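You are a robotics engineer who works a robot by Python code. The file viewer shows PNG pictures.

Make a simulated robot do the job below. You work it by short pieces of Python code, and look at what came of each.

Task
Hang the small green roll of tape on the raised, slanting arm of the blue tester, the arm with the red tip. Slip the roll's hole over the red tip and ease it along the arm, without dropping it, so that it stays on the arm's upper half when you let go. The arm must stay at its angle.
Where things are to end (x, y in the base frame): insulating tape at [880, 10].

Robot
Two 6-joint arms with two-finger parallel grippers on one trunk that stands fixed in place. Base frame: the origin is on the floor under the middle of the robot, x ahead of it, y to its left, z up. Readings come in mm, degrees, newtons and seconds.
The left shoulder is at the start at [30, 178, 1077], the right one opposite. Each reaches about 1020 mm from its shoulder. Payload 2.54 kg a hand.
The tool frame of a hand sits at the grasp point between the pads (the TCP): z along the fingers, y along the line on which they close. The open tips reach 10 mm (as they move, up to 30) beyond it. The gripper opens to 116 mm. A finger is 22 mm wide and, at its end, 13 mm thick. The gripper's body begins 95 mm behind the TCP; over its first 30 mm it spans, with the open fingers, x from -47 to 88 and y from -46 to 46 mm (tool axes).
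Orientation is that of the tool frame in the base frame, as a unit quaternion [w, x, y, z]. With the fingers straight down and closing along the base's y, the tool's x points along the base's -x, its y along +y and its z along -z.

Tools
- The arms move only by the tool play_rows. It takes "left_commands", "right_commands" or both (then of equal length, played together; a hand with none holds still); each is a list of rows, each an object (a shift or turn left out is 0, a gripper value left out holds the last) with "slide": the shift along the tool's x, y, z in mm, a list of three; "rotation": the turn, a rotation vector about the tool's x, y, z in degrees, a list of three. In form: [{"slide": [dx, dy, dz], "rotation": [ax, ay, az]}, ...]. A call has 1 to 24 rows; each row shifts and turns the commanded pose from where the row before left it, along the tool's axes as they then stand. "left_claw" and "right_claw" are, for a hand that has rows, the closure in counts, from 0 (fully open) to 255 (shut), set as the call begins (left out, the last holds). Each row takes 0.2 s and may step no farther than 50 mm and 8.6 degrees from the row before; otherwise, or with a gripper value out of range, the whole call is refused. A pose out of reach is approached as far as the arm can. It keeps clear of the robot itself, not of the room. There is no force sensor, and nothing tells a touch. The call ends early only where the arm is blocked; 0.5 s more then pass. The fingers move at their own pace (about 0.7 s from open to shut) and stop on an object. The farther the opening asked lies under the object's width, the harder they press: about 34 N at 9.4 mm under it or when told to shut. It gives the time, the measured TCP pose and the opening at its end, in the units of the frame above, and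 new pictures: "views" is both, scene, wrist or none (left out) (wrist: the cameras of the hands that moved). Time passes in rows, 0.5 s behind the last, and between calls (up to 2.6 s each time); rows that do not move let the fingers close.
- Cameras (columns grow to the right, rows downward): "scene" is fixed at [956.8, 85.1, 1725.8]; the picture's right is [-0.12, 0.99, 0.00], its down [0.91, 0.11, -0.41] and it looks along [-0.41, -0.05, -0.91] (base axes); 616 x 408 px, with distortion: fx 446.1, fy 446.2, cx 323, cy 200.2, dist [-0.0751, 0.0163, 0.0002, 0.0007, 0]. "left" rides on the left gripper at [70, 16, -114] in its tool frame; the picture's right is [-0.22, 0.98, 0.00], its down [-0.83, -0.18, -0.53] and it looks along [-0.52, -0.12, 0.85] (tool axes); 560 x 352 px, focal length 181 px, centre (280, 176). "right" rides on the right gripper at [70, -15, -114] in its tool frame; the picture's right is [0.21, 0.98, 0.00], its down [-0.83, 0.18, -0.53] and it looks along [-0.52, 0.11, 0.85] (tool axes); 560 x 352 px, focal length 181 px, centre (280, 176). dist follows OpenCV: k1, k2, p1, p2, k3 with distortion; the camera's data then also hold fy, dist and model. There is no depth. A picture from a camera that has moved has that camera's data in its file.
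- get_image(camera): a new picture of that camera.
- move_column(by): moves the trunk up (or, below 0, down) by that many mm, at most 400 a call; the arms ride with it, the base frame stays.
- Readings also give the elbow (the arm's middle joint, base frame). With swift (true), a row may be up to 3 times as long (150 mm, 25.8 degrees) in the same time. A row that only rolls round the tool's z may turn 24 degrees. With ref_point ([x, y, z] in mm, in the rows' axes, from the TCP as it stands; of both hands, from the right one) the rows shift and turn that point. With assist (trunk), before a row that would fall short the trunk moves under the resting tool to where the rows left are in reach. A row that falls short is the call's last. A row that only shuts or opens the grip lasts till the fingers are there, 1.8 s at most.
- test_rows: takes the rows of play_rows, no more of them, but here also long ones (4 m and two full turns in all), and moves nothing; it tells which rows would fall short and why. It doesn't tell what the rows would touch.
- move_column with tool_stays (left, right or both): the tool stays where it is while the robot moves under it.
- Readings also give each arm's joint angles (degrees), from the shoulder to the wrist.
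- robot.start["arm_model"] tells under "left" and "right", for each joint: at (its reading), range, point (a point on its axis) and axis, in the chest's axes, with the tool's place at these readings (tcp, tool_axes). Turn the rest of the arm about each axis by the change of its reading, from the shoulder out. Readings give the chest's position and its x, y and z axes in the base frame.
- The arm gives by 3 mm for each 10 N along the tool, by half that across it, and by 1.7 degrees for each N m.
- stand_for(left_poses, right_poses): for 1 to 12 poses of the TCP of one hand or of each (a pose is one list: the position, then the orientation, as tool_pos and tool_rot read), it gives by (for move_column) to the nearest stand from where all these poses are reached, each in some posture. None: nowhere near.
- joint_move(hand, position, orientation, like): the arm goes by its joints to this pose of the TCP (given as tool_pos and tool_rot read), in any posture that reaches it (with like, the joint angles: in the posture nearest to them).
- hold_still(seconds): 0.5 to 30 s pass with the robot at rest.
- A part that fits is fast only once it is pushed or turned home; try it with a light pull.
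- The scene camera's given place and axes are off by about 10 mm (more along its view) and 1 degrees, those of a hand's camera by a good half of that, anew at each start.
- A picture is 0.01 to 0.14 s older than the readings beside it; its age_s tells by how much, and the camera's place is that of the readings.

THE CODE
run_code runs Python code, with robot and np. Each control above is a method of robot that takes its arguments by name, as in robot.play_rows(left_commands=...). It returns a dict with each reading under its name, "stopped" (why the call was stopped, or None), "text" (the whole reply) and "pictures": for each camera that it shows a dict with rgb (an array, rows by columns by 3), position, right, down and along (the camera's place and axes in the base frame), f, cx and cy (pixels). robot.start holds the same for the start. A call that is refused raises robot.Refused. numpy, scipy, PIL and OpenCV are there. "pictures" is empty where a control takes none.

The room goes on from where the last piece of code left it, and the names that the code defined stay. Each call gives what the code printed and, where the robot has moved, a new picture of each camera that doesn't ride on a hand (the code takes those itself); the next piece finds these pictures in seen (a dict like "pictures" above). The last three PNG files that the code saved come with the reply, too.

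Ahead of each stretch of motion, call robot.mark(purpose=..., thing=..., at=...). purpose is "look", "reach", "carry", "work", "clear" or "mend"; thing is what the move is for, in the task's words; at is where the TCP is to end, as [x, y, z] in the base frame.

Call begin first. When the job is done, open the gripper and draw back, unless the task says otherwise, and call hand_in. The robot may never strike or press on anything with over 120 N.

Request:
begin()

```text
The code runs in /workdir/runs/start0.
time: 0.0
left_tool_pos: [548.1, 228.6, 1161.3]
left_tool_rot: [0.0, 0.0, 1.0, 0.001]
left_opening: 116.1
left_joint angles: [5.6, 15.0, 0.0, 91.7, 0.0, 89.8, -5.7]
left_elbow: [117.1, 187.9, 1420.1]
right_tool_pos: [484.7, -197.4, 1176.6]
right_tool_rot: [0.0, 0.0, 1.0, 0.0]
right_opening: 116.2
right_joint angles: [2.5, 4.1, 0.0, 91.0, 0.0, 89.9, -2.5]
right_elbow: [56.5, -177.0, 1430.5]
trunk travel left (down, up): [-125.0, 415.0]
chest position: [3.3, 1.2, 1075.5]
chest axes: [[1.0, -0.0002, -0.0025], [0.0002, 1.0, -0.0001], [0.0025, 0.0001, 1.0]]
at 0 s; pictures: scene
```

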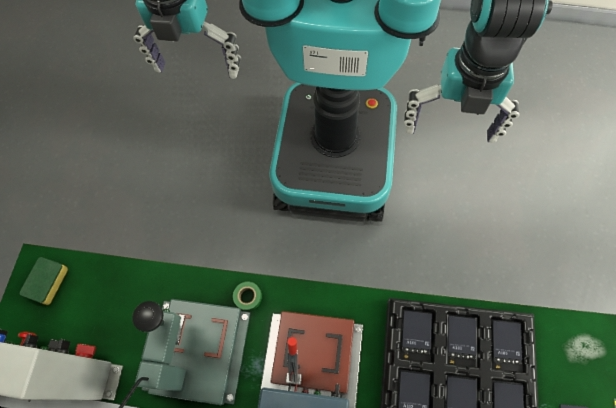

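```python
from PIL import Image
import cv2, json
print(robot.start.keys())
print({k:v for k,v in robot.start.items() if k not in('pictures','text')})
sc=robot.start['pictures']['scene']
print({k:v for k,v in sc.items() if k!='rgb'})
im=Image.fromarray(sc['rgb'])
im.crop((180,250,400,408)).resize((1320,948),Image.LANCZOS).save('a.png')
L=robot.get_image(camera='left');R=robot.get_image(camera='right')
print(L['text'])
pl=L['pictures']['left'];pr=R['pictures']['right']
Image.fromarray(pl['rgb']).resize((1120,704),Image.LANCZOS).save('l.png')
Image.fromarray(pr['rgb']).resize((1120,704),Image.LANCZOS).save('r.png')
for p in (pl,pr): print({k:v for k,v in p.items() if k!='rgb'})
```

```text
dict_keys(['stopped', 'text', 'time', 'left_tool_pos', 'left_tool_rot', 'left_opening', 'left_joint angles', 'left_elbow', 'right_tool_pos', 'right_tool_rot', 'right_opening', 'right_joint angles', 'right_elbow', 'trunk travel left (down, up)', 'chest position', 'chest axes', 'pictures', 'arm_model'])
{'stopped': None, 'time': 0.0, 'left_tool_pos': [548.1, 228.6, 1161.3], 'left_tool_rot': [0.0, 0.0, 1.0, 0.001], 'left_opening': 116.1, 'left_joint angles': [5.6, 15.0, 0.0, 91.7, 0.0, 89.8, -5.7], 'left_elbow': [117.1, 187.9, 1420.1], 'right_tool_pos': [484.7, -197.4, 1176.6], 'right_tool_rot': [0.0, 0.0, 1.0, 0.0], 'right_opening': 116.2, 'right_joint angles': [2.5, 4.1, 0.0, 91.0, 0.0, 89.9, -2.5], 'right_elbow': [56.5, -177.0, 1430.5], 'trunk travel left (down, up)': [-125.0, 415.0], 'chest position': [3.3, 1.2, 1075.5], 'chest axes': [[1.0, -0.0002, -0.0025], [0.0002, 1.0, -0.0001], [0.0025, 0.0001, 1.0]], 'arm_model': {'left': {'at': [5.64, 14.96, 0.0, 91.72, 0.05, 89.84, -5.67], 'range': [[-129.0, 129.0], [-52.0, 84.0], [0.0, 0.0], [28.0, 167.0], [-164.0, 164.0], [-115.0, 115.0], [-172.0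, 172.0]], 'point': [[27.7, 178.0, -162.3], [27.3, 178.0, 1.4], [54.2, 180.7, 104.0], [117.2, 187.0, 343.2], [441.9, 219.0, 334.3], [541.4, 228.8, 334.5], [541.8, 228.8, 269.5]], 'axis': [[-0.0025, -0.0001, 1.0], [0.0, 0.0, 0.0], [0.0, 0.0, 0.0], [0.0, 0.0, 0.0], [-0.9952, -0.0982, -0.0025], [-0.0982, 0.9952, -0.001], [-0.0055, 0.0004, 1.0]], 'slides': [False, False, False, False, False, False, False], 'tcp': [542.8, 228.7, 89.6], 'tool_axes': [[-1.0, 0.0006, -0.0055], [0.0007, 1.0, -0.0004], [0.0055, -0.0004, -1.0]]}, 'right': {'at': [2.47, 4.08, 0.0, 91.02, -0.01, 89.9, -2.46], 'range': [[-129.0, 129.0], [-52.0, 84.0], [0.0, 0.0], [28.0, 167.0], [-164.0, 164.0], [-115.0, 115.0], [-172.0, 172.0]], 'point': [[27.7, -178.2, -162.4], [27.3, -178.2, 1.4], [34.5, -178.6, 107.2], [51.5, -179.4, 354.1], [377.5, -193.4, 349.2], [477.4, -197.8, 349.4], [477.7, -197.8, 284.4]], 'axis': [[0.0025, 0.0001, -1.0], [0.0, 0.0, 0.0], [0.0, 0.0, 0.0], [0.0, 0.0, 0.0], [0.9991, -0.0432, 0.0025], [0.0432, 0.9991, 0.0], [0.0043, -0.0002, -1.0]], 'slides': [False, False, False, False, False, False, False], 'tcp': [478.5, -197.8, 104.4], 'tool_axes': [[-1.0, 0.0003, -0.0043], [0.0003, 1.0, -0.0002], [0.0043, -0.0002, -1.0]]}}}
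{'position': array([ 956.8,   85.1, 1725.8]), 'right': array([-0.1169,  0.9931,  0.    ]), 'down': array([ 0.9063,  0.1067, -0.4089]), 'along': array([-0.4061, -0.0478, -0.9126]), 'f': 446.1, 'cx': 323.0, 'cy': 200.2, 'fy': 446.2, 'dist': array([-0.0751,  0.0163,  0.0002,  0.0007,  0.    ]), 'model': 'radial', 'age_s': 0.051}
taken
{'position': array([ 478.3,  244. , 1274.2]), 'right': array([ 0.2163,  0.9763, -0.001 ]), 'down': array([ 0.8251, -0.1822,  0.5348]), 'along': array([ 0.522 , -0.1165, -0.845 ]), 'f': 180.6, 'cx': 280.0, 'cy': 176.0, 'age_s': 0.051}
{'position': array([ 415.2, -211.7, 1291.5]), 'right': array([-2.145e-01,  9.767e-01,  4.000e-04]), 'down': array([0.8267, 0.1814, 0.5328]), 'along': array([ 0.5203,  0.1146, -0.8463]), 'f': 180.6, 'cx': 280.0, 'cy': 176.0, 'age_s': 0.047}
at 0 s; pictures: a.png, l.png, r.png
```

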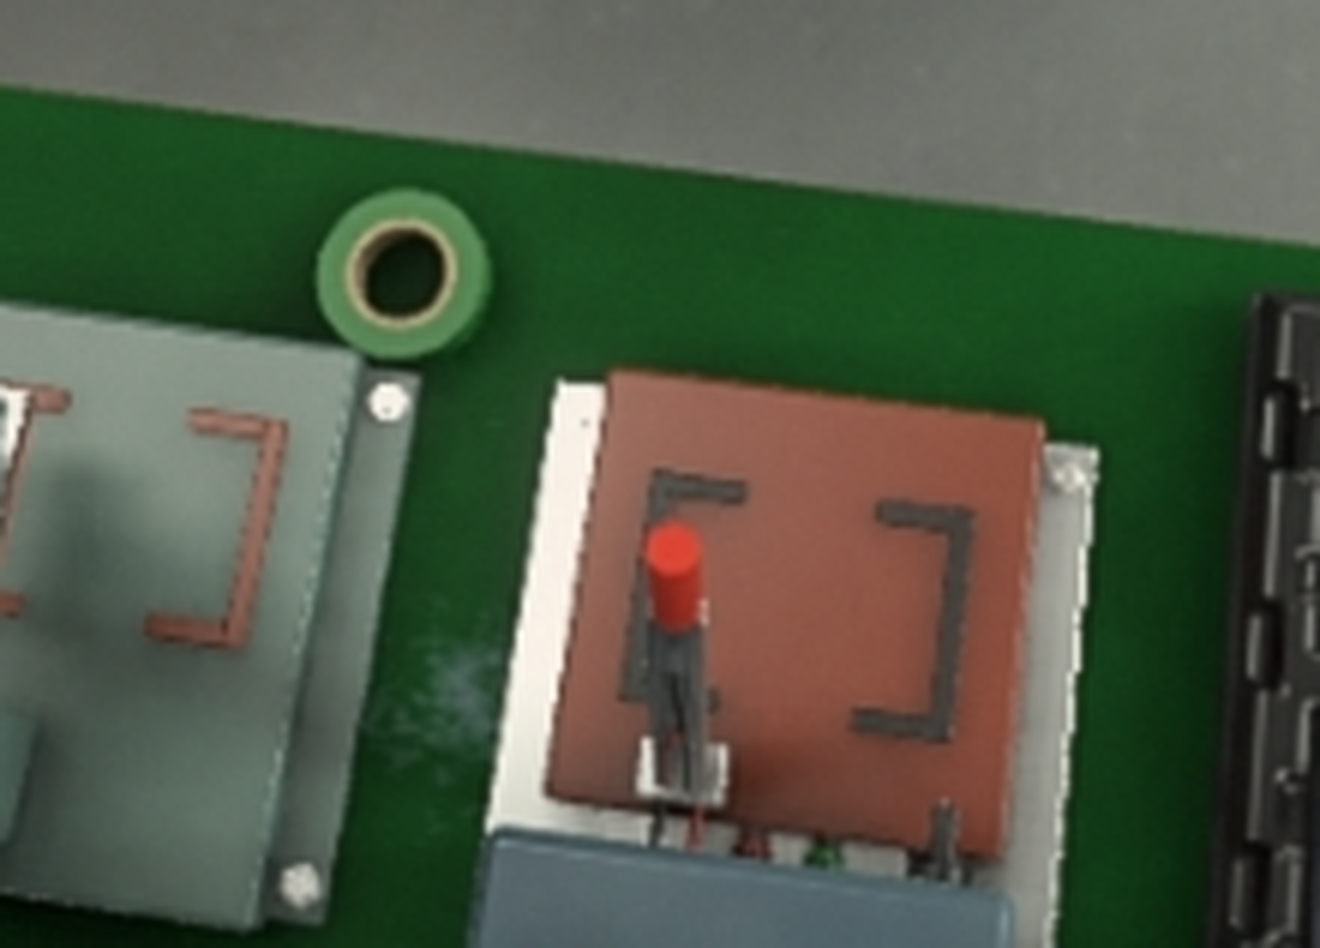

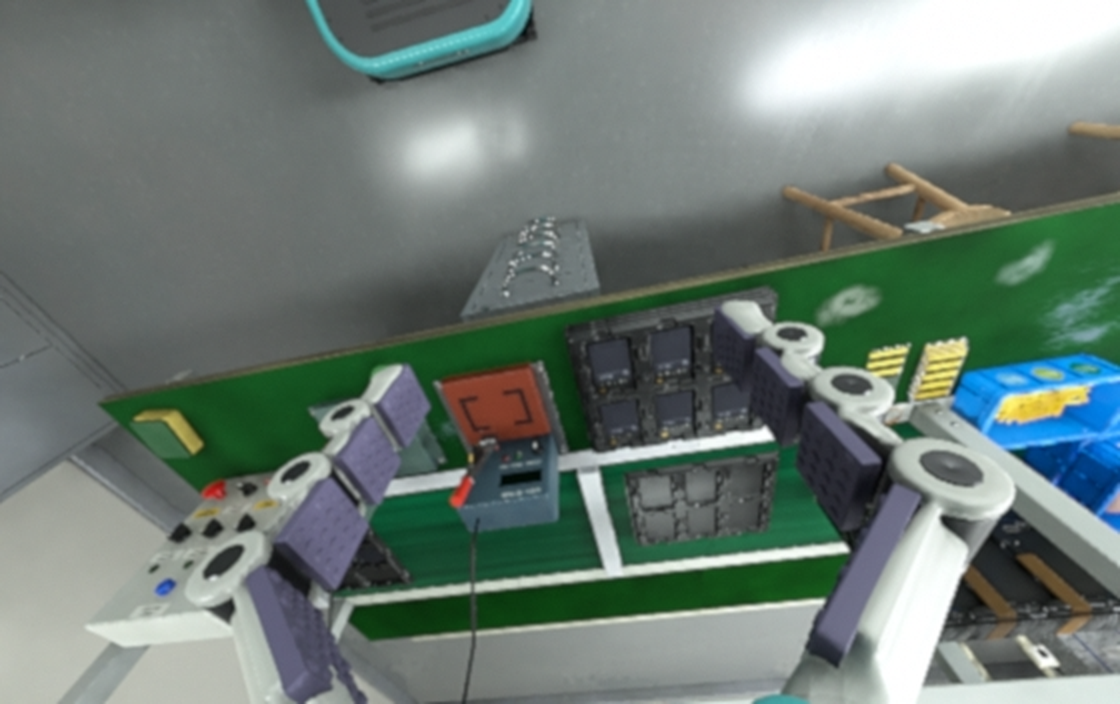

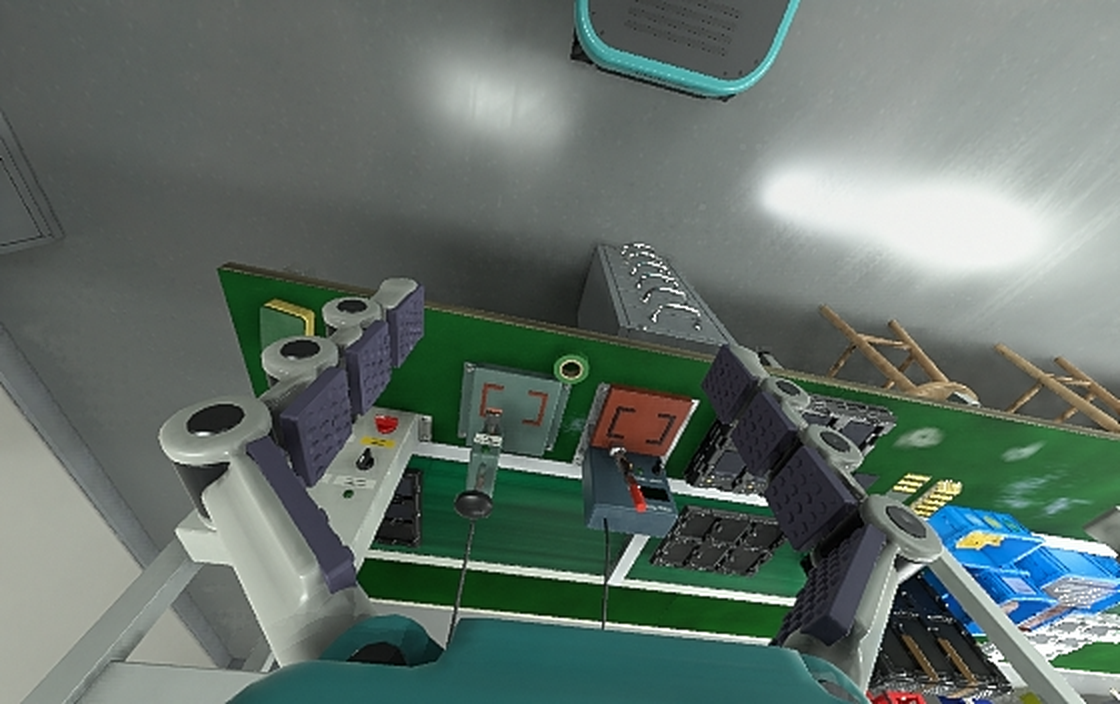

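```python
def crop(p,box,s,name,grid=10):
    x0,y0,x1,y1=box
    im=np.array(Image.fromarray(p['rgb']).crop(box).resize(((x1-x0)*s,(y1-y0)*s),Image.BICUBIC)).copy()
    if grid:
        for x in range((x0//grid+1)*grid,x1,grid):
            X=int((x-x0+.5)*s); cv2.line(im,(X,0),(X,10),(255,255,0),1); cv2.putText(im,str(x),(X-12,22),0,.4,(255,255,0),1)
        for y in range((y0//grid+1)*grid,y1,grid):
            Y=int((y-y0+.5)*s); cv2.line(im,(0,Y),(10,Y),(255,255,0),1); cv2.putText(im,str(y),(12,Y+4),0,.4,(255,255,0),1)
    Image.fromarray(im).save(name)
    return im
def ray(p,u,v):
    if 'dist' in p:
        K=np.array([[p['f'],0,p['cx']],[0,p.get('fy',p['f']),p['cy']],[0,0,1]])
        x,y=cv2.undistortPoints(np.array([[[u,v]]],float),K,np.array(p['dist'],float))[0,0]
    else:
        x,y=(u-p['cx'])/p['f'],(v-p['cy'])/p['f']
    d=p['along']+x*p['right']+y*p['down']
    return np.array(p['position'],float),d/np.linalg.norm(d)
def proj(p,X):
    X=np.atleast_2d(np.array(X,float))-p['position']
    z=X@p['along'];x=X@p['right']/z;y=X@p['down']/z
    if 'dist' in p:
        k1,k2,p1,p2,k3=p['dist'];r2=x*x+y*y;k=1+k1*r2+k2*r2**2+k3*r2**3
        x,y=x*k+2*p1*x*y+p2*(r2+2*x*x),y*k+p1*(r2+2*y*y)+2*p2*x*y
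    return np.c_[p['cx']+p['f']*x,p['cy']+p.get('fy',p['f'])*y]
def tri(obs):
    A=np.zeros((3,3));b=np.zeros(3);rs=[]
    for p,u,v in obs:
        o,d=ray(p,u,v);M=np.eye(3)-np.outer(d,d);A+=M;b+=M@o;rs.append((o,d))
    X=np.linalg.solve(A,b)
    return X,[round(float(np.linalg.norm(np.cross(X-o,d))),1) for o,d in rs]
def onz(p,u,v,z):
    o,d=ray(p,u,v);return o+d*(z-o[2])/d[2]
crop(sc,(220,270,380,408),8,'a.png')
crop(pl,(200,165,300,275),10,'l.png')
crop(pr,(260,165,360,275),10,'r.png')
```

```text
at 0 s; pictures: a.png, l.png, r.png
```

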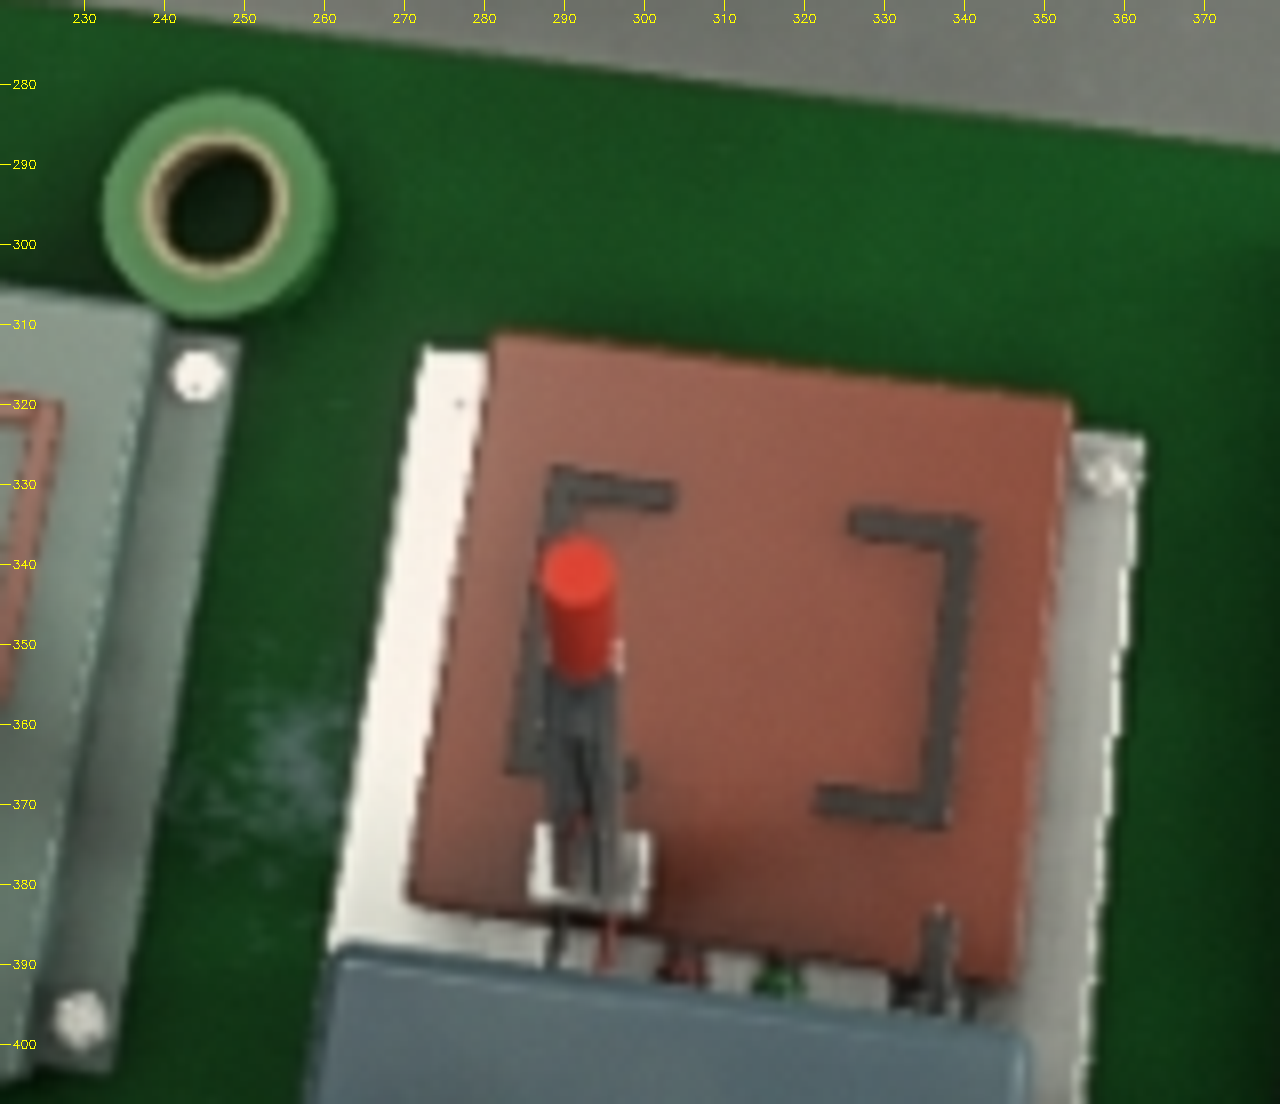

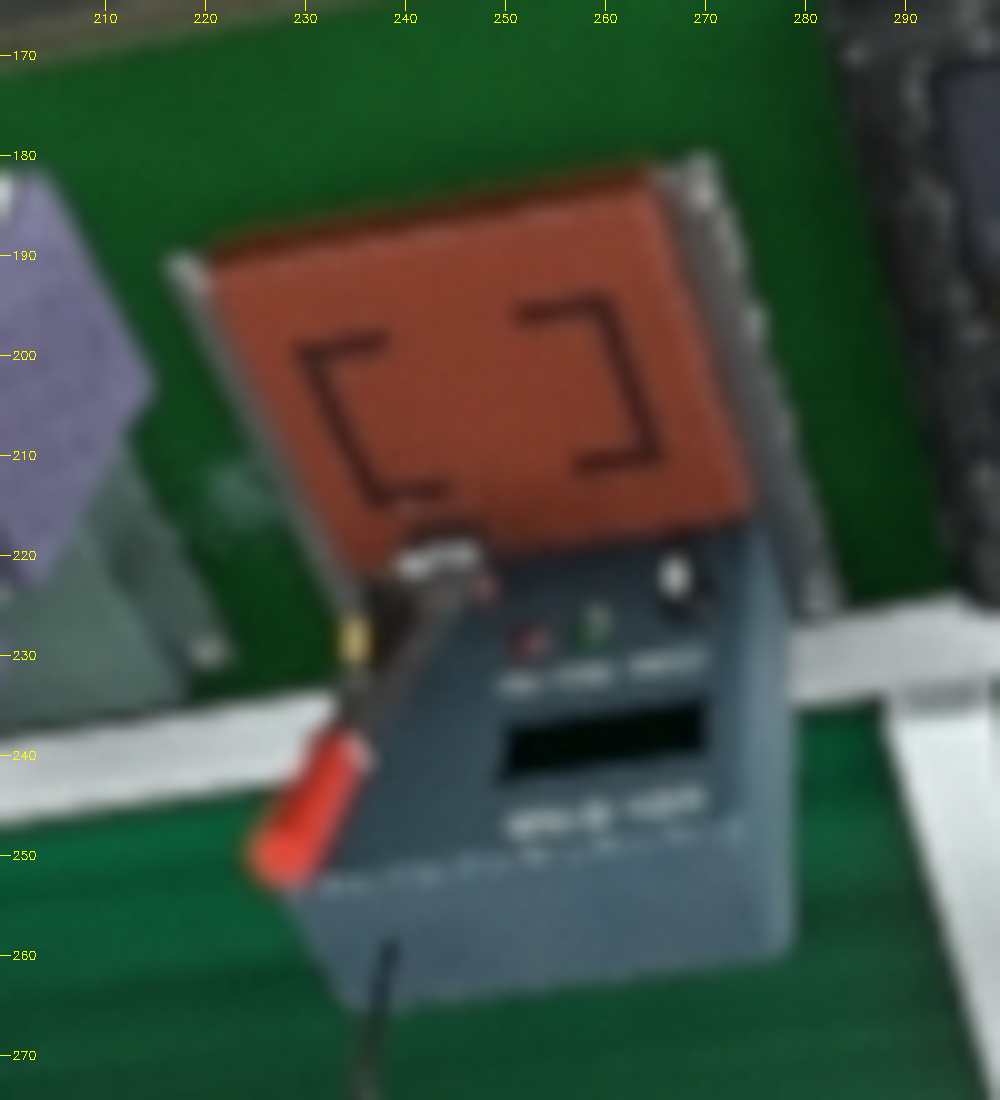

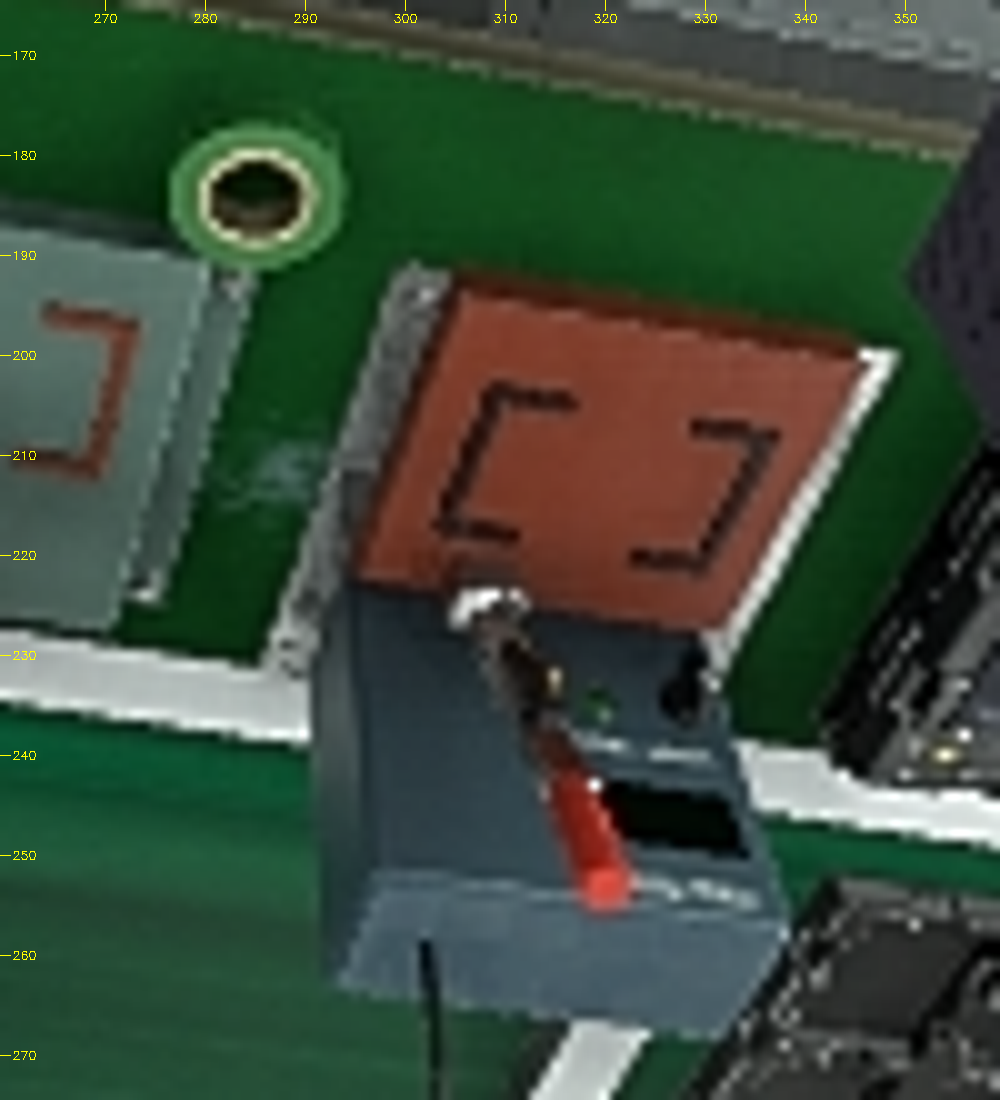

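```python
def S(X,Y):return (220+X/8-.5,270+Y/8-.5)
def Lc(X,Y):return (200+X/10-.5,165+Y/10-.5)
def Rc(X,Y):return (260+X/10-.5,165+Y/10-.5)
pts={'cap':(S(577,571),Lc(283,857),Rc(606,887)),
'redbase':(S(581,652),Lc(337,745),Rc(573,783)),
'hinge':(S(590,865),Lc(440,560),Rc(490,605)),
'roll':(S(215,205),None,Rc(256,196)),
'UL':(S(562,478),Lc(308,353),Rc(497,392)),
'UR':(S(962,528),Lc(600,305),Rc(767,434)),
'LR':(S(935,812),Lc(655,457),Rc(700,567)),
'LL':(S(518,762),Lc(378,497),Rc(442,525)),
'plUL':(S(494,333),Lc(205,270),Rc(458,290)),
'plUR':(S(1072,400),Lc(650,192),Rc(860,362)),
'boxL':(S(336,948),Lc(290,895),Rc(380,872)),
'boxR':(S(1024,1035),Lc(745,825),Rc(780,925)),
'screwG':(S(198,376),None,Rc(231,286)),
'screwG2':(S(80,1019),Lc(208,652),Rc(145,590)),
}
for k,v in pts.items():
    obs=[(p,*uv) for p,uv in zip((sc,pl,pr),v) if uv]
    X,e=tri(obs); s=''
    if v[1]: s=tri(obs[1:])
    print(k,X.round(1),e,s)
```

```text
cap [873.6  15.  956.9] [8.2, 9.3, 7.1] (array([868.29878213,  10.48930849, 960.53620905]), [6.6, 6.6])
redbase [885.3  15.5 910.7] [7.4, 9.2, 7.2] (array([878.84714423,  11.59140872, 915.53176518]), [6.7, 6.7])
hinge [925.3  14.9 798.2] [8.5, 9.8, 7.3] (array([917.5512984 ,  10.60084658, 804.98505743]), [6.7, 6.7])
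roll [ 772.3 -109.8  755.7] [4.5, 4.5] 
UL [833.2  -7.  781.7] [8.6, 9.5, 7.9] (array([829.85851273, -11.55276262, 785.46095117]), [7.3, 7.3])
UR [833.5  98.2 781.5] [7.3, 10.3, 9.2] (array([828.91046285,  93.60473166, 786.42940916]), [8.7, 8.7])
LR [903.9  98.5 783. ] [7.3, 9.9, 8.8] (array([899.72088242,  94.02950383, 786.98865185]), [8.4, 8.4])
LL [904.1  -7.3 780.8] [7.9, 9.3, 7.8] (array([900.73969627, -11.4846997 , 784.21345903]), [7.3, 7.3])
plUL [796.6 -31.9 773.4] [9.5, 10.1, 8.2] (array([793.11600606, -36.80196848, 777.81456008]), [7.5, 7.5])
plUR [797.5 124.  773.3] [6.9, 9.4, 8.3] (array([795.09411588, 119.56209123, 776.25765542]), [7.9, 7.9])
boxL [953.7 -29.  905.8] [7.5, 10.3, 9.1] (array([950.85955221, -32.96759332, 908.04103556]), [8.8, 8.8])
boxR [955.  120.9 903.3] [5.9, 8.9, 8.6] (array([954.83225425, 117.59306434, 903.47053952]), [8.2, 8.2])
screwG [ 817.8 -107.8  750.1] [5.3, 5.3] 
screwG2 [ 978.7 -109.6  768.4] [9.4, 10.4, 9.4] (array([ 978.68389605, -114.75480526,  769.09762293]), [8.6, 8.6])
at 0 s; pictures: none, as the robot has not moved
```

```python
crop(pr,(100,120,270,280),6,'r.png')
crop(sc,(0,230,260,408),5,'a.png')
crop(pl,(30,170,230,330),6,'l.png')
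```

```text
at 0 s; pictures: r.png, a.png, l.png
```

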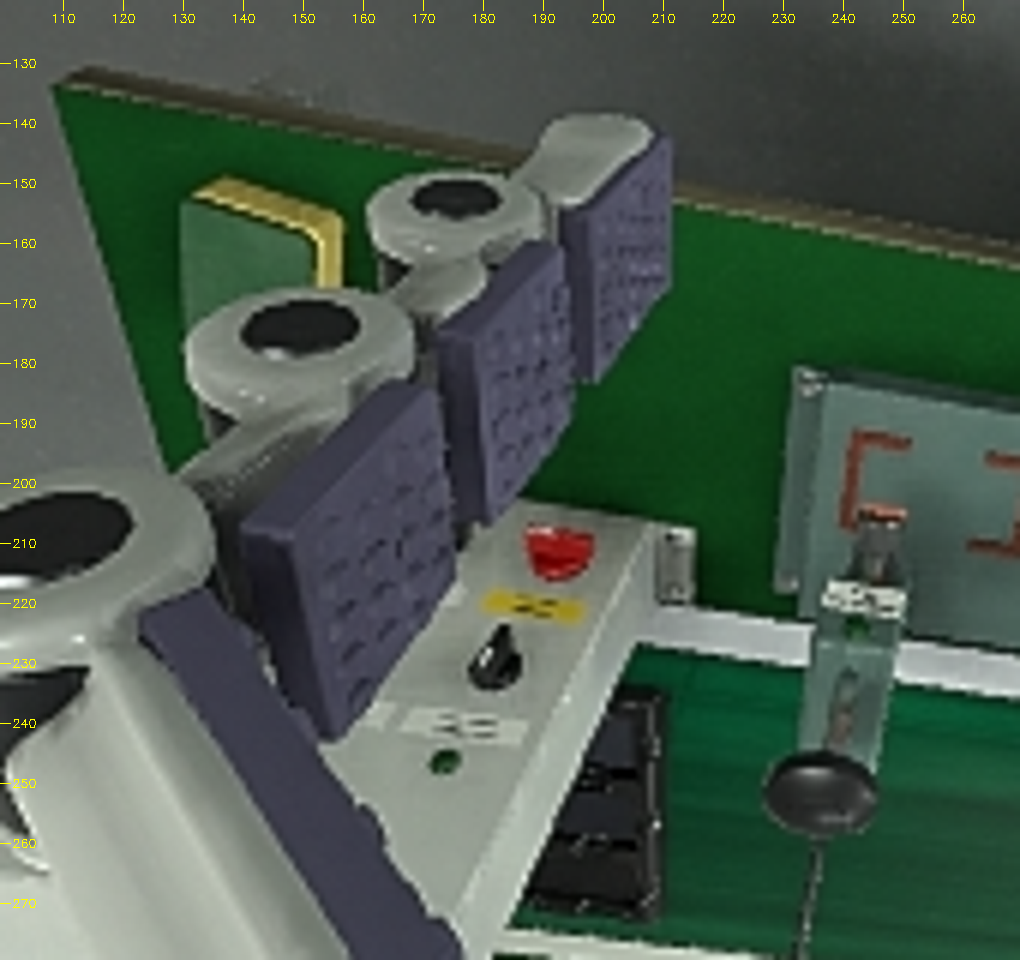

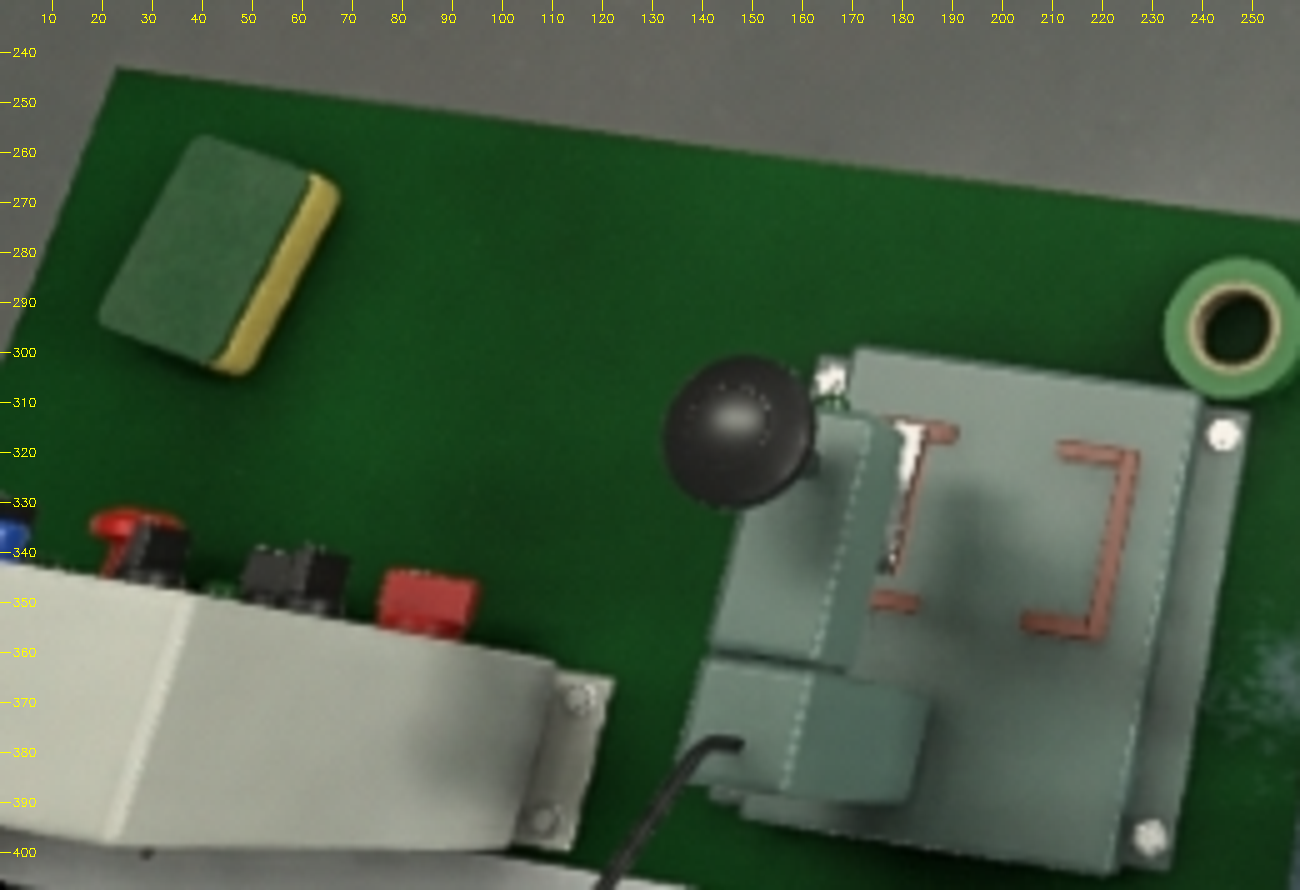

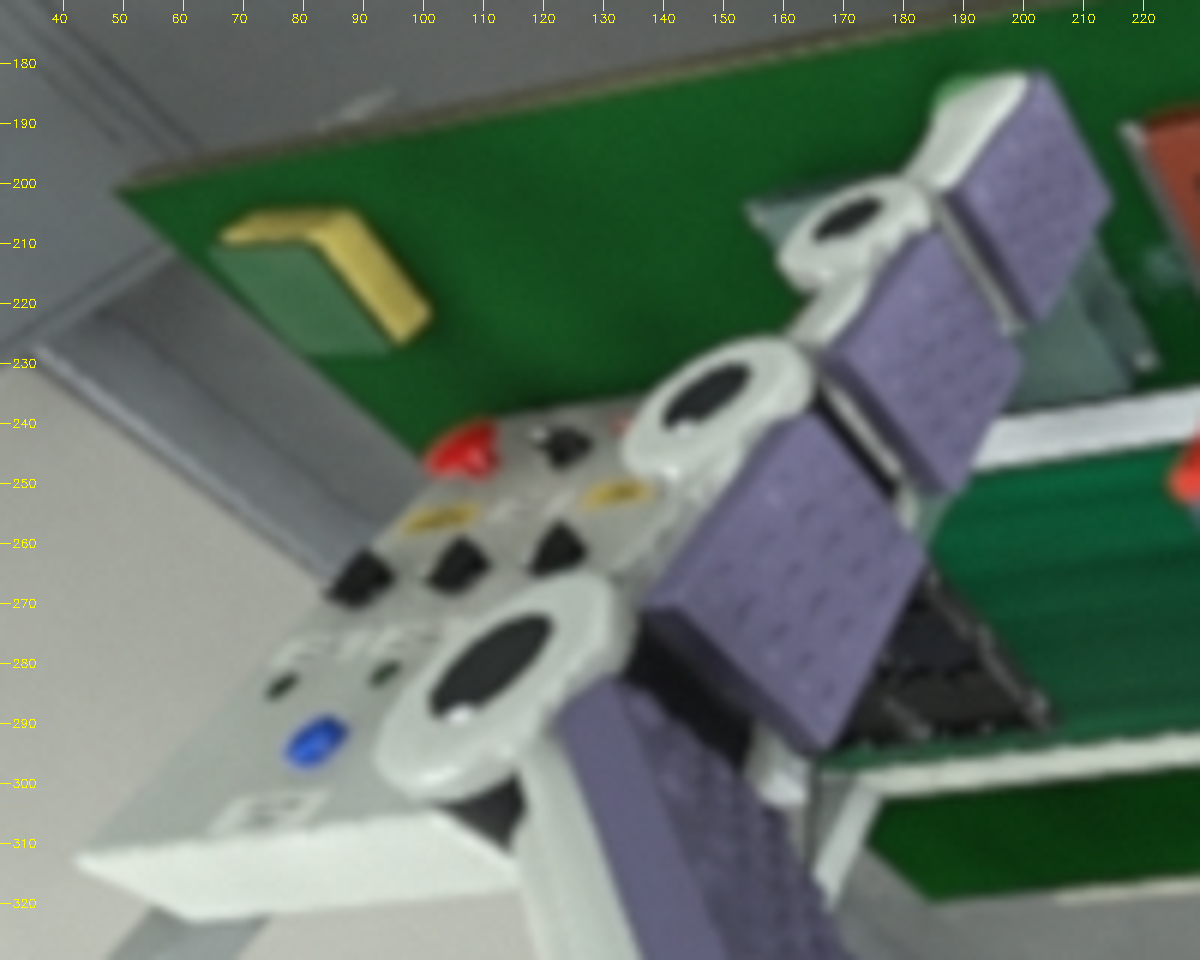

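```python
from scipy.spatial.transform import Rotation as Rot
from scipy.optimize import least_squares
PICS={'s0':('scene',sc),'l0':('left',pl),'r0':('right',pr)}
OBS=[]
for k,v in pts.items():
    for n,uv in zip(('s0','l0','r0'),v):
        if uv: OBS.append((n,k,uv[0],uv[1],1.0 if k in('redbase','hinge','boxL','boxR') else .5))
def add(pic,k,X,Y,x0,y0,s,sig=.5): OBS.append((pic,k,x0+X/s-.5,y0+Y/s-.5,sig))
add('s0','tcorner',118,67,0,230,5);add('r0','tcorner',52,86,100,120,6);add('l0','tcorner',115,192,30,170,6,.8)
add('s0','ball',740,431,0,230,5);add('r0','ball',820,793,100,120,6)
add('s0','screwG0',830,377,0,230,5);add('r0','screwG0',810,381,100,120,6)
add('s0','gUR',1131,459,0,230,5);add('r0','gUR',130,326,260,165,10)
add('s0','gLR',1097,632,0,230,5);add('r0','gLR',92,470,260,165,10)
add('l0','pin',353,640,200,165,10);add('r0','pin',553,680,260,165,10)
def corr(p,c):
    q=dict(p);B=np.c_[p['right'],p['down'],p['along']]
    U,_,Vt=np.linalg.svd(B);B=U@Vt
    q['position']=p['position']+B@c[:3]
    B2=B@Rot.from_rotvec(np.radians(c[3:6])).as_matrix()
    q['right'],q['down'],q['along']=B2.T
    return q
CAMS=['scene','left','right']
SIG=np.array([[6,6,12,.6,.6,.6],[3.5,3.5,6,.35,.35,.35],[3.5,3.5,6,.35,.35,.35]])
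def BA(extra=None,verbose=True):
    names=sorted({o[1] for o in OBS if sum(1 for q in OBS if q[1]==o[1])>1})
    ob=[o for o in OBS if o[1] in names]
    X0=np.array([tri([(PICS[o[0]][1],o[2],o[3]) for o in ob if o[1]==n])[0] for n in names])
    def unpack(x):
        C=x[:18].reshape(3,6);P=dict(zip(names,x[18:].reshape(-1,3)))
        return C,P,{k:corr(p,C[CAMS.index(c)]) for k,(c,p) in PICS.items()}
    def f(x):
        C,P,Q=unpack(x)
        r=[(proj(Q[o[0]],P[o[1]])[0]-o[2:4])/o[4] for o in ob]
        r=np.r_[np.concatenate(r),(C/SIG).ravel()]
        if extra: r=np.r_[r,extra(C,P,Q)]
        return r
    s=least_squares(f,np.r_[np.zeros(18),X0.ravel()],loss='soft_l1',f_scale=2)
    C,P,Q=unpack(s.x);cov=np.linalg.inv(s.jac.T@s.jac);sd=np.sqrt(np.diag(cov))
    if verbose:
        print('cost',s.cost);print(C.round(2))
        for i,n in enumerate(names): print(n,P[n].round(1),sd[18+3*i:21+3*i].round(1),[(o[0],(proj(Q[o[0]],P[n])[0]-o[2:4]).round(1).tolist()) for o in ob if o[1]==n])
    return C,P,Q
def ex(C,P,Q):
    z=np.array([P[k][2] for k in('UL','UR','LL','LR')])
    return np.r_[(z-z.mean())/.3,(P['plUL'][2]-P['plUR'][2])/.5]
C,P,Q=BA(ex)
def Rt(tilt,yaw=0):
    return Rot.from_euler('z',yaw,degrees=True)*Rot.from_euler('y',180-tilt,degrees=True)
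def quat(R): x,y,z,w=R.as_quat();return [w,x,y,z]
def fromq(q): return Rot.from_quat([q[1],q[2],q[3],q[0]])
print(Rt(30).as_matrix().round(2))
for t in (15,20,25,30,35):
    print(t,robot.stand_for(right_poses=[[770,-112,765]+quat(Rt(t)),[865,12,990]+quat(Rt(t+18)),[892,12,905]+quat(Rt(t+18))])['text'])
```

```text
cost 9.858379274885875
[[-6.170e+00 -6.160e+00 -1.136e+01  2.600e-01 -3.200e-01  1.000e-02]
 [ 7.600e-01 -3.340e+00  2.450e+00  4.400e-01 -1.700e-01 -1.300e-01]
 [ 1.500e-01  3.370e+00  3.130e+00 -3.600e-01 -5.000e-02  7.000e-02]]
LL [900.7 -11.7 784.8] [6.4 3.8 7.7] [('s0', [0.2, -0.2]), ('l0', [-0.2, 0.5]), ('r0', [-0.1, 0.1])]
LR [900.4  94.3 784.9] [6.4 3.8 7.7] [('s0', [-0.0, 0.0]), ('l0', [0.1, -0.2]), ('r0', [-0.1, -0.0])]
UL [829.6 -11.2 784.9] [5.7 3.7 7.7] [('s0', [0.0, 0.0]), ('l0', [-0.0, 0.0]), ('r0', [-0.0, -0.2])]
UR [829.7  93.8 784.9] [5.8 3.7 7.7] [('s0', [0.0, -0.0]), ('l0', [0.1, -0.3]), ('r0', [-0.2, 0.2])]
ball [ 865.7 -232.4  991.6] [5.7 4.4 5.7] [('s0', [-0.2, -0.0]), ('r0', [0.4, -0.1])]
boxL [951.5 -33.7 906.4] [6.6 3.9 7. ] [('s0', [0.2, 0.0]), ('l0', [-0.2, -0.4]), ('r0', [-0.3, 0.5])]
boxR [951.2 116.6 904.3] [6.6 3.9 7. ] [('s0', [0.1, 0.2]), ('l0', [-0.7, -0.3]), ('r0', [0.5, 0.1])]
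cap [871.   10.8 957.6] [5.6 3.3 5.8] [('s0', [-0.1, -0.2]), ('l0', [0.5, 0.1]), ('r0', [-0.2, 0.0])]
gLR [ 900.9 -148.6  783.8] [6.5 4.4 8.2] [('s0', [-0.1, 0.0]), ('r0', [0.2, -0.1])]
gUR [ 829.9 -148.5  783.1] [5.9 4.3 8. ] [('s0', [-0.0, 0.0]), ('r0', [0.0, -0.0])]
hinge [923.3  10.7 799.2] [6.7 4.  8.4] [('s0', [0.0, -0.3]), ('l0', [0.7, 0.5]), ('r0', [-0.6, -0.2])]
pin [874.9   9.8 876.8] [6.3 3.6 6.9] [('l0', [-0.0, -0.0]), ('r0', [-0.0, 0.0])]
plUL [793.  -35.8 778. ] [5.5 3.7 7.7] [('s0', [-0.1, -0.1]), ('l0', [0.1, 0.1]), ('r0', [0.1, 0.1])]
plUR [793.  119.3 778. ] [5.5 3.7 7.7] [('s0', [0.0, 0.2]), ('l0', [-0.3, -0.2]), ('r0', [0.3, -0.0])]
redbase [883.   10.8 911.6] [5.9 3.7 6.7] [('s0', [0.2, -0.2]), ('l0', [0.3, 0.3]), ('r0', [-0.8, -0.1])]
roll [ 768.3 -116.2  777.5] [5.4 4.  8. ] [('s0', [-0.0, 0.0]), ('r0', [0.0, -0.0])]
screwG [ 813.3 -113.9  770.8] [5.7 4.1 8.1] [('s0', [-0.1, 0.0]), ('r0', [0.3, -0.1])]
screwG0 [ 810.  -291.3  766.4] [5.9 5.5 8.5] [('s0', [0.3, 0.0]), ('r0', [-0.4, 0.1])]
screwG2 [ 975.9 -113.9  770.3] [7.2 4.3 8.4] [('s0', [0.0, 0.1]), ('l0', [-0.3, -0.2]), ('r0', [0.1, 0.1])]
tcorner [ 712.2 -678.2  761.7] [ 5.9 10.9  9.9] [('s0', [0.0, 0.0]), ('r0', [0.0, -0.0]), ('l0', [-0.1, -0.0])]
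[[-0.87  0.    0.5 ]
 [ 0.    1.    0.  ]
 [-0.5   0.   -0.87]]
15 by: None
20 by: 0.0
25 by: 0.0
30 by: 0.0
35 by: 0.0
at 0 s; pictures: scene
```

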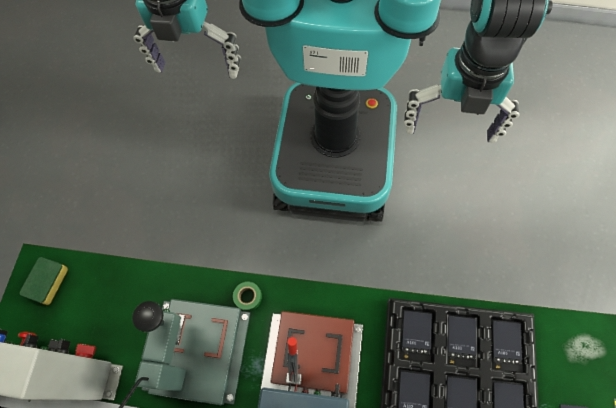

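```python
from scipy.spatial.transform import Slerp
from scipy.interpolate import CubicSpline, PchipInterpolator
CMD={'p':np.array(robot.start['right_tool_pos']),'R':fromq(robot.start['right_tool_rot'])}
def rows_from(poses,p0=None,R0=None):
    p=CMD['p'] if p0 is None else p0;R=CMD['R'] if R0 is None else R0;rows=[]
    for q,Rq in poses:
        rows.append({'slide':R.inv().apply(q-p).round(3).tolist(),'rotation':np.degrees((R.inv()*Rq).as_rotvec()).round(3).tolist()})
        p,R=q,Rq
    return rows
def ease(n,a=.3):
    t=np.linspace(0,1,2001);v=np.minimum(1,np.minimum(t,1-t)/a);v=np.sin(v*np.pi/2);s=np.cumsum(v);s/=s[-1]
    return np.interp(np.arange(1,n+1)/n,t,s)
def line(p1,R1,n,ctrl=()):
    cp=[CMD['p']]+[np.array(c,float) for c in ctrl]+[np.array(p1,float)]
    t=np.linspace(0,1,400)[:,None]
    B=[np.tile(c,(400,1)) for c in cp]
    while len(B)>1:B=[(1-t)*a+t*b for a,b in zip(B[:-1],B[1:])]
    B=B[0];L_=np.r_[0,np.cumsum(np.linalg.norm(np.diff(B,axis=0),axis=1))];L_=L_/max(L_[-1],1e-9)
    sl=Slerp([0,1],Rot.concatenate([CMD['R'],R1]))
    return [(np.array([np.interp(s,L_,B[:,i]) for i in range(3)]),sl(min(s,1))) for s in ease(n)]
def play(poses,claw=None,views='wrist'):
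    kw=dict(right_commands=rows_from(poses),views=views)
    if claw is not None: kw['right_claw']=claw
    r=robot.play_rows(**kw)
    CMD['p'],CMD['R']=poses[-1]
    print('stopped',r['stopped'],'t',r['time'],'pos',r['right_tool_pos'],'cmd',CMD['p'].round(1),'rot err',np.degrees((CMD['R'].inv()*fromq(r['right_tool_rot'])).as_rotvec()).round(2),'open',r['right_opening'],'joints',r['right_joint angles'],'chest',r.get('chest position'))
    return r
RG=Rt(30)
zt=RG.apply([0,0,1])
G=np.array([760,-116,790.])
pre=G-85*zt
poses=line(pre,RG,14,ctrl=[pre-110*zt])
print(robot.test_rows(right_commands=rows_from(poses+[(G,RG)]))['text'])
robot.mark(purpose='reach',thing='green roll of tape',at=G.round().tolist())
r1=play(poses,claw=55)
p1=r1['pictures']['right']
print({k:v for k,v in p1.items() if k!='rgb'})
Image.fromarray(p1['rgb']).resize((1680,1056),Image.BICUBIC).save('r.png')
```

```text
every row is in reach
stopped None t 4.0 pos [716.2, -117.5, 864.3] cmd [ 717.5 -116.   863.6] rot err [0.03 0.23 0.11] open 90.7 joints [-6.2, 45.0, 0.0, 139.0, -3.6, 60.2, 7.3] chest [2.8, -0.1, 1077.0]
{'position': array([ 599.2, -131.8,  928.8]), 'right': array([-0.1816,  0.9777, -0.1056]), 'down': array([0.4527, 0.1784, 0.8736]), 'along': array([ 0.8729,  0.1108, -0.475 ]), 'f': 180.6, 'cx': 280.0, 'cy': 176.0, 'age_s': 0.048}
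at 4 s; pictures: scene, r.png
```

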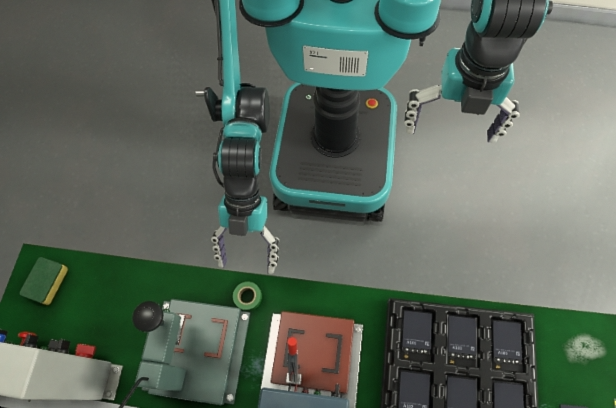

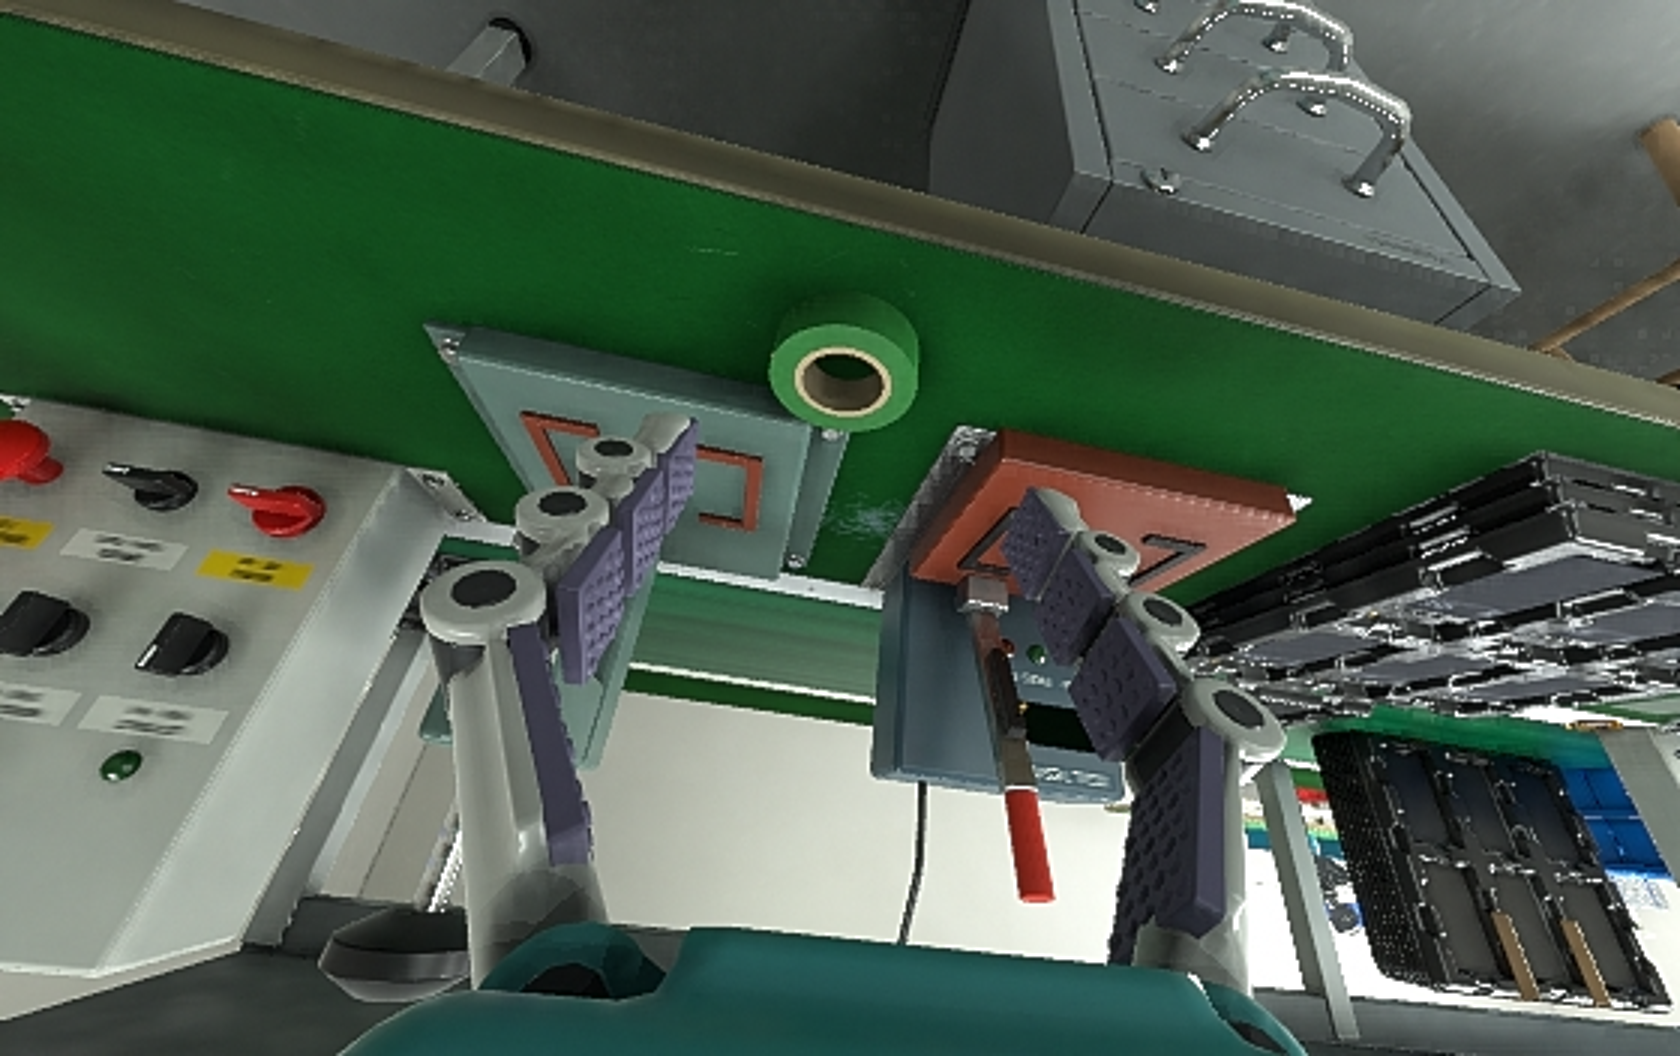

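```python
s1=seen['scene']
crop(p1,(245,90,345,200),10,'a.png')
crop(p1,(285,180,385,310),9,'b.png')
crop(s1,(195,200,305,320),9,'c.png')
```

```text
at 4 s; pictures: a.png, b.png, c.png
```

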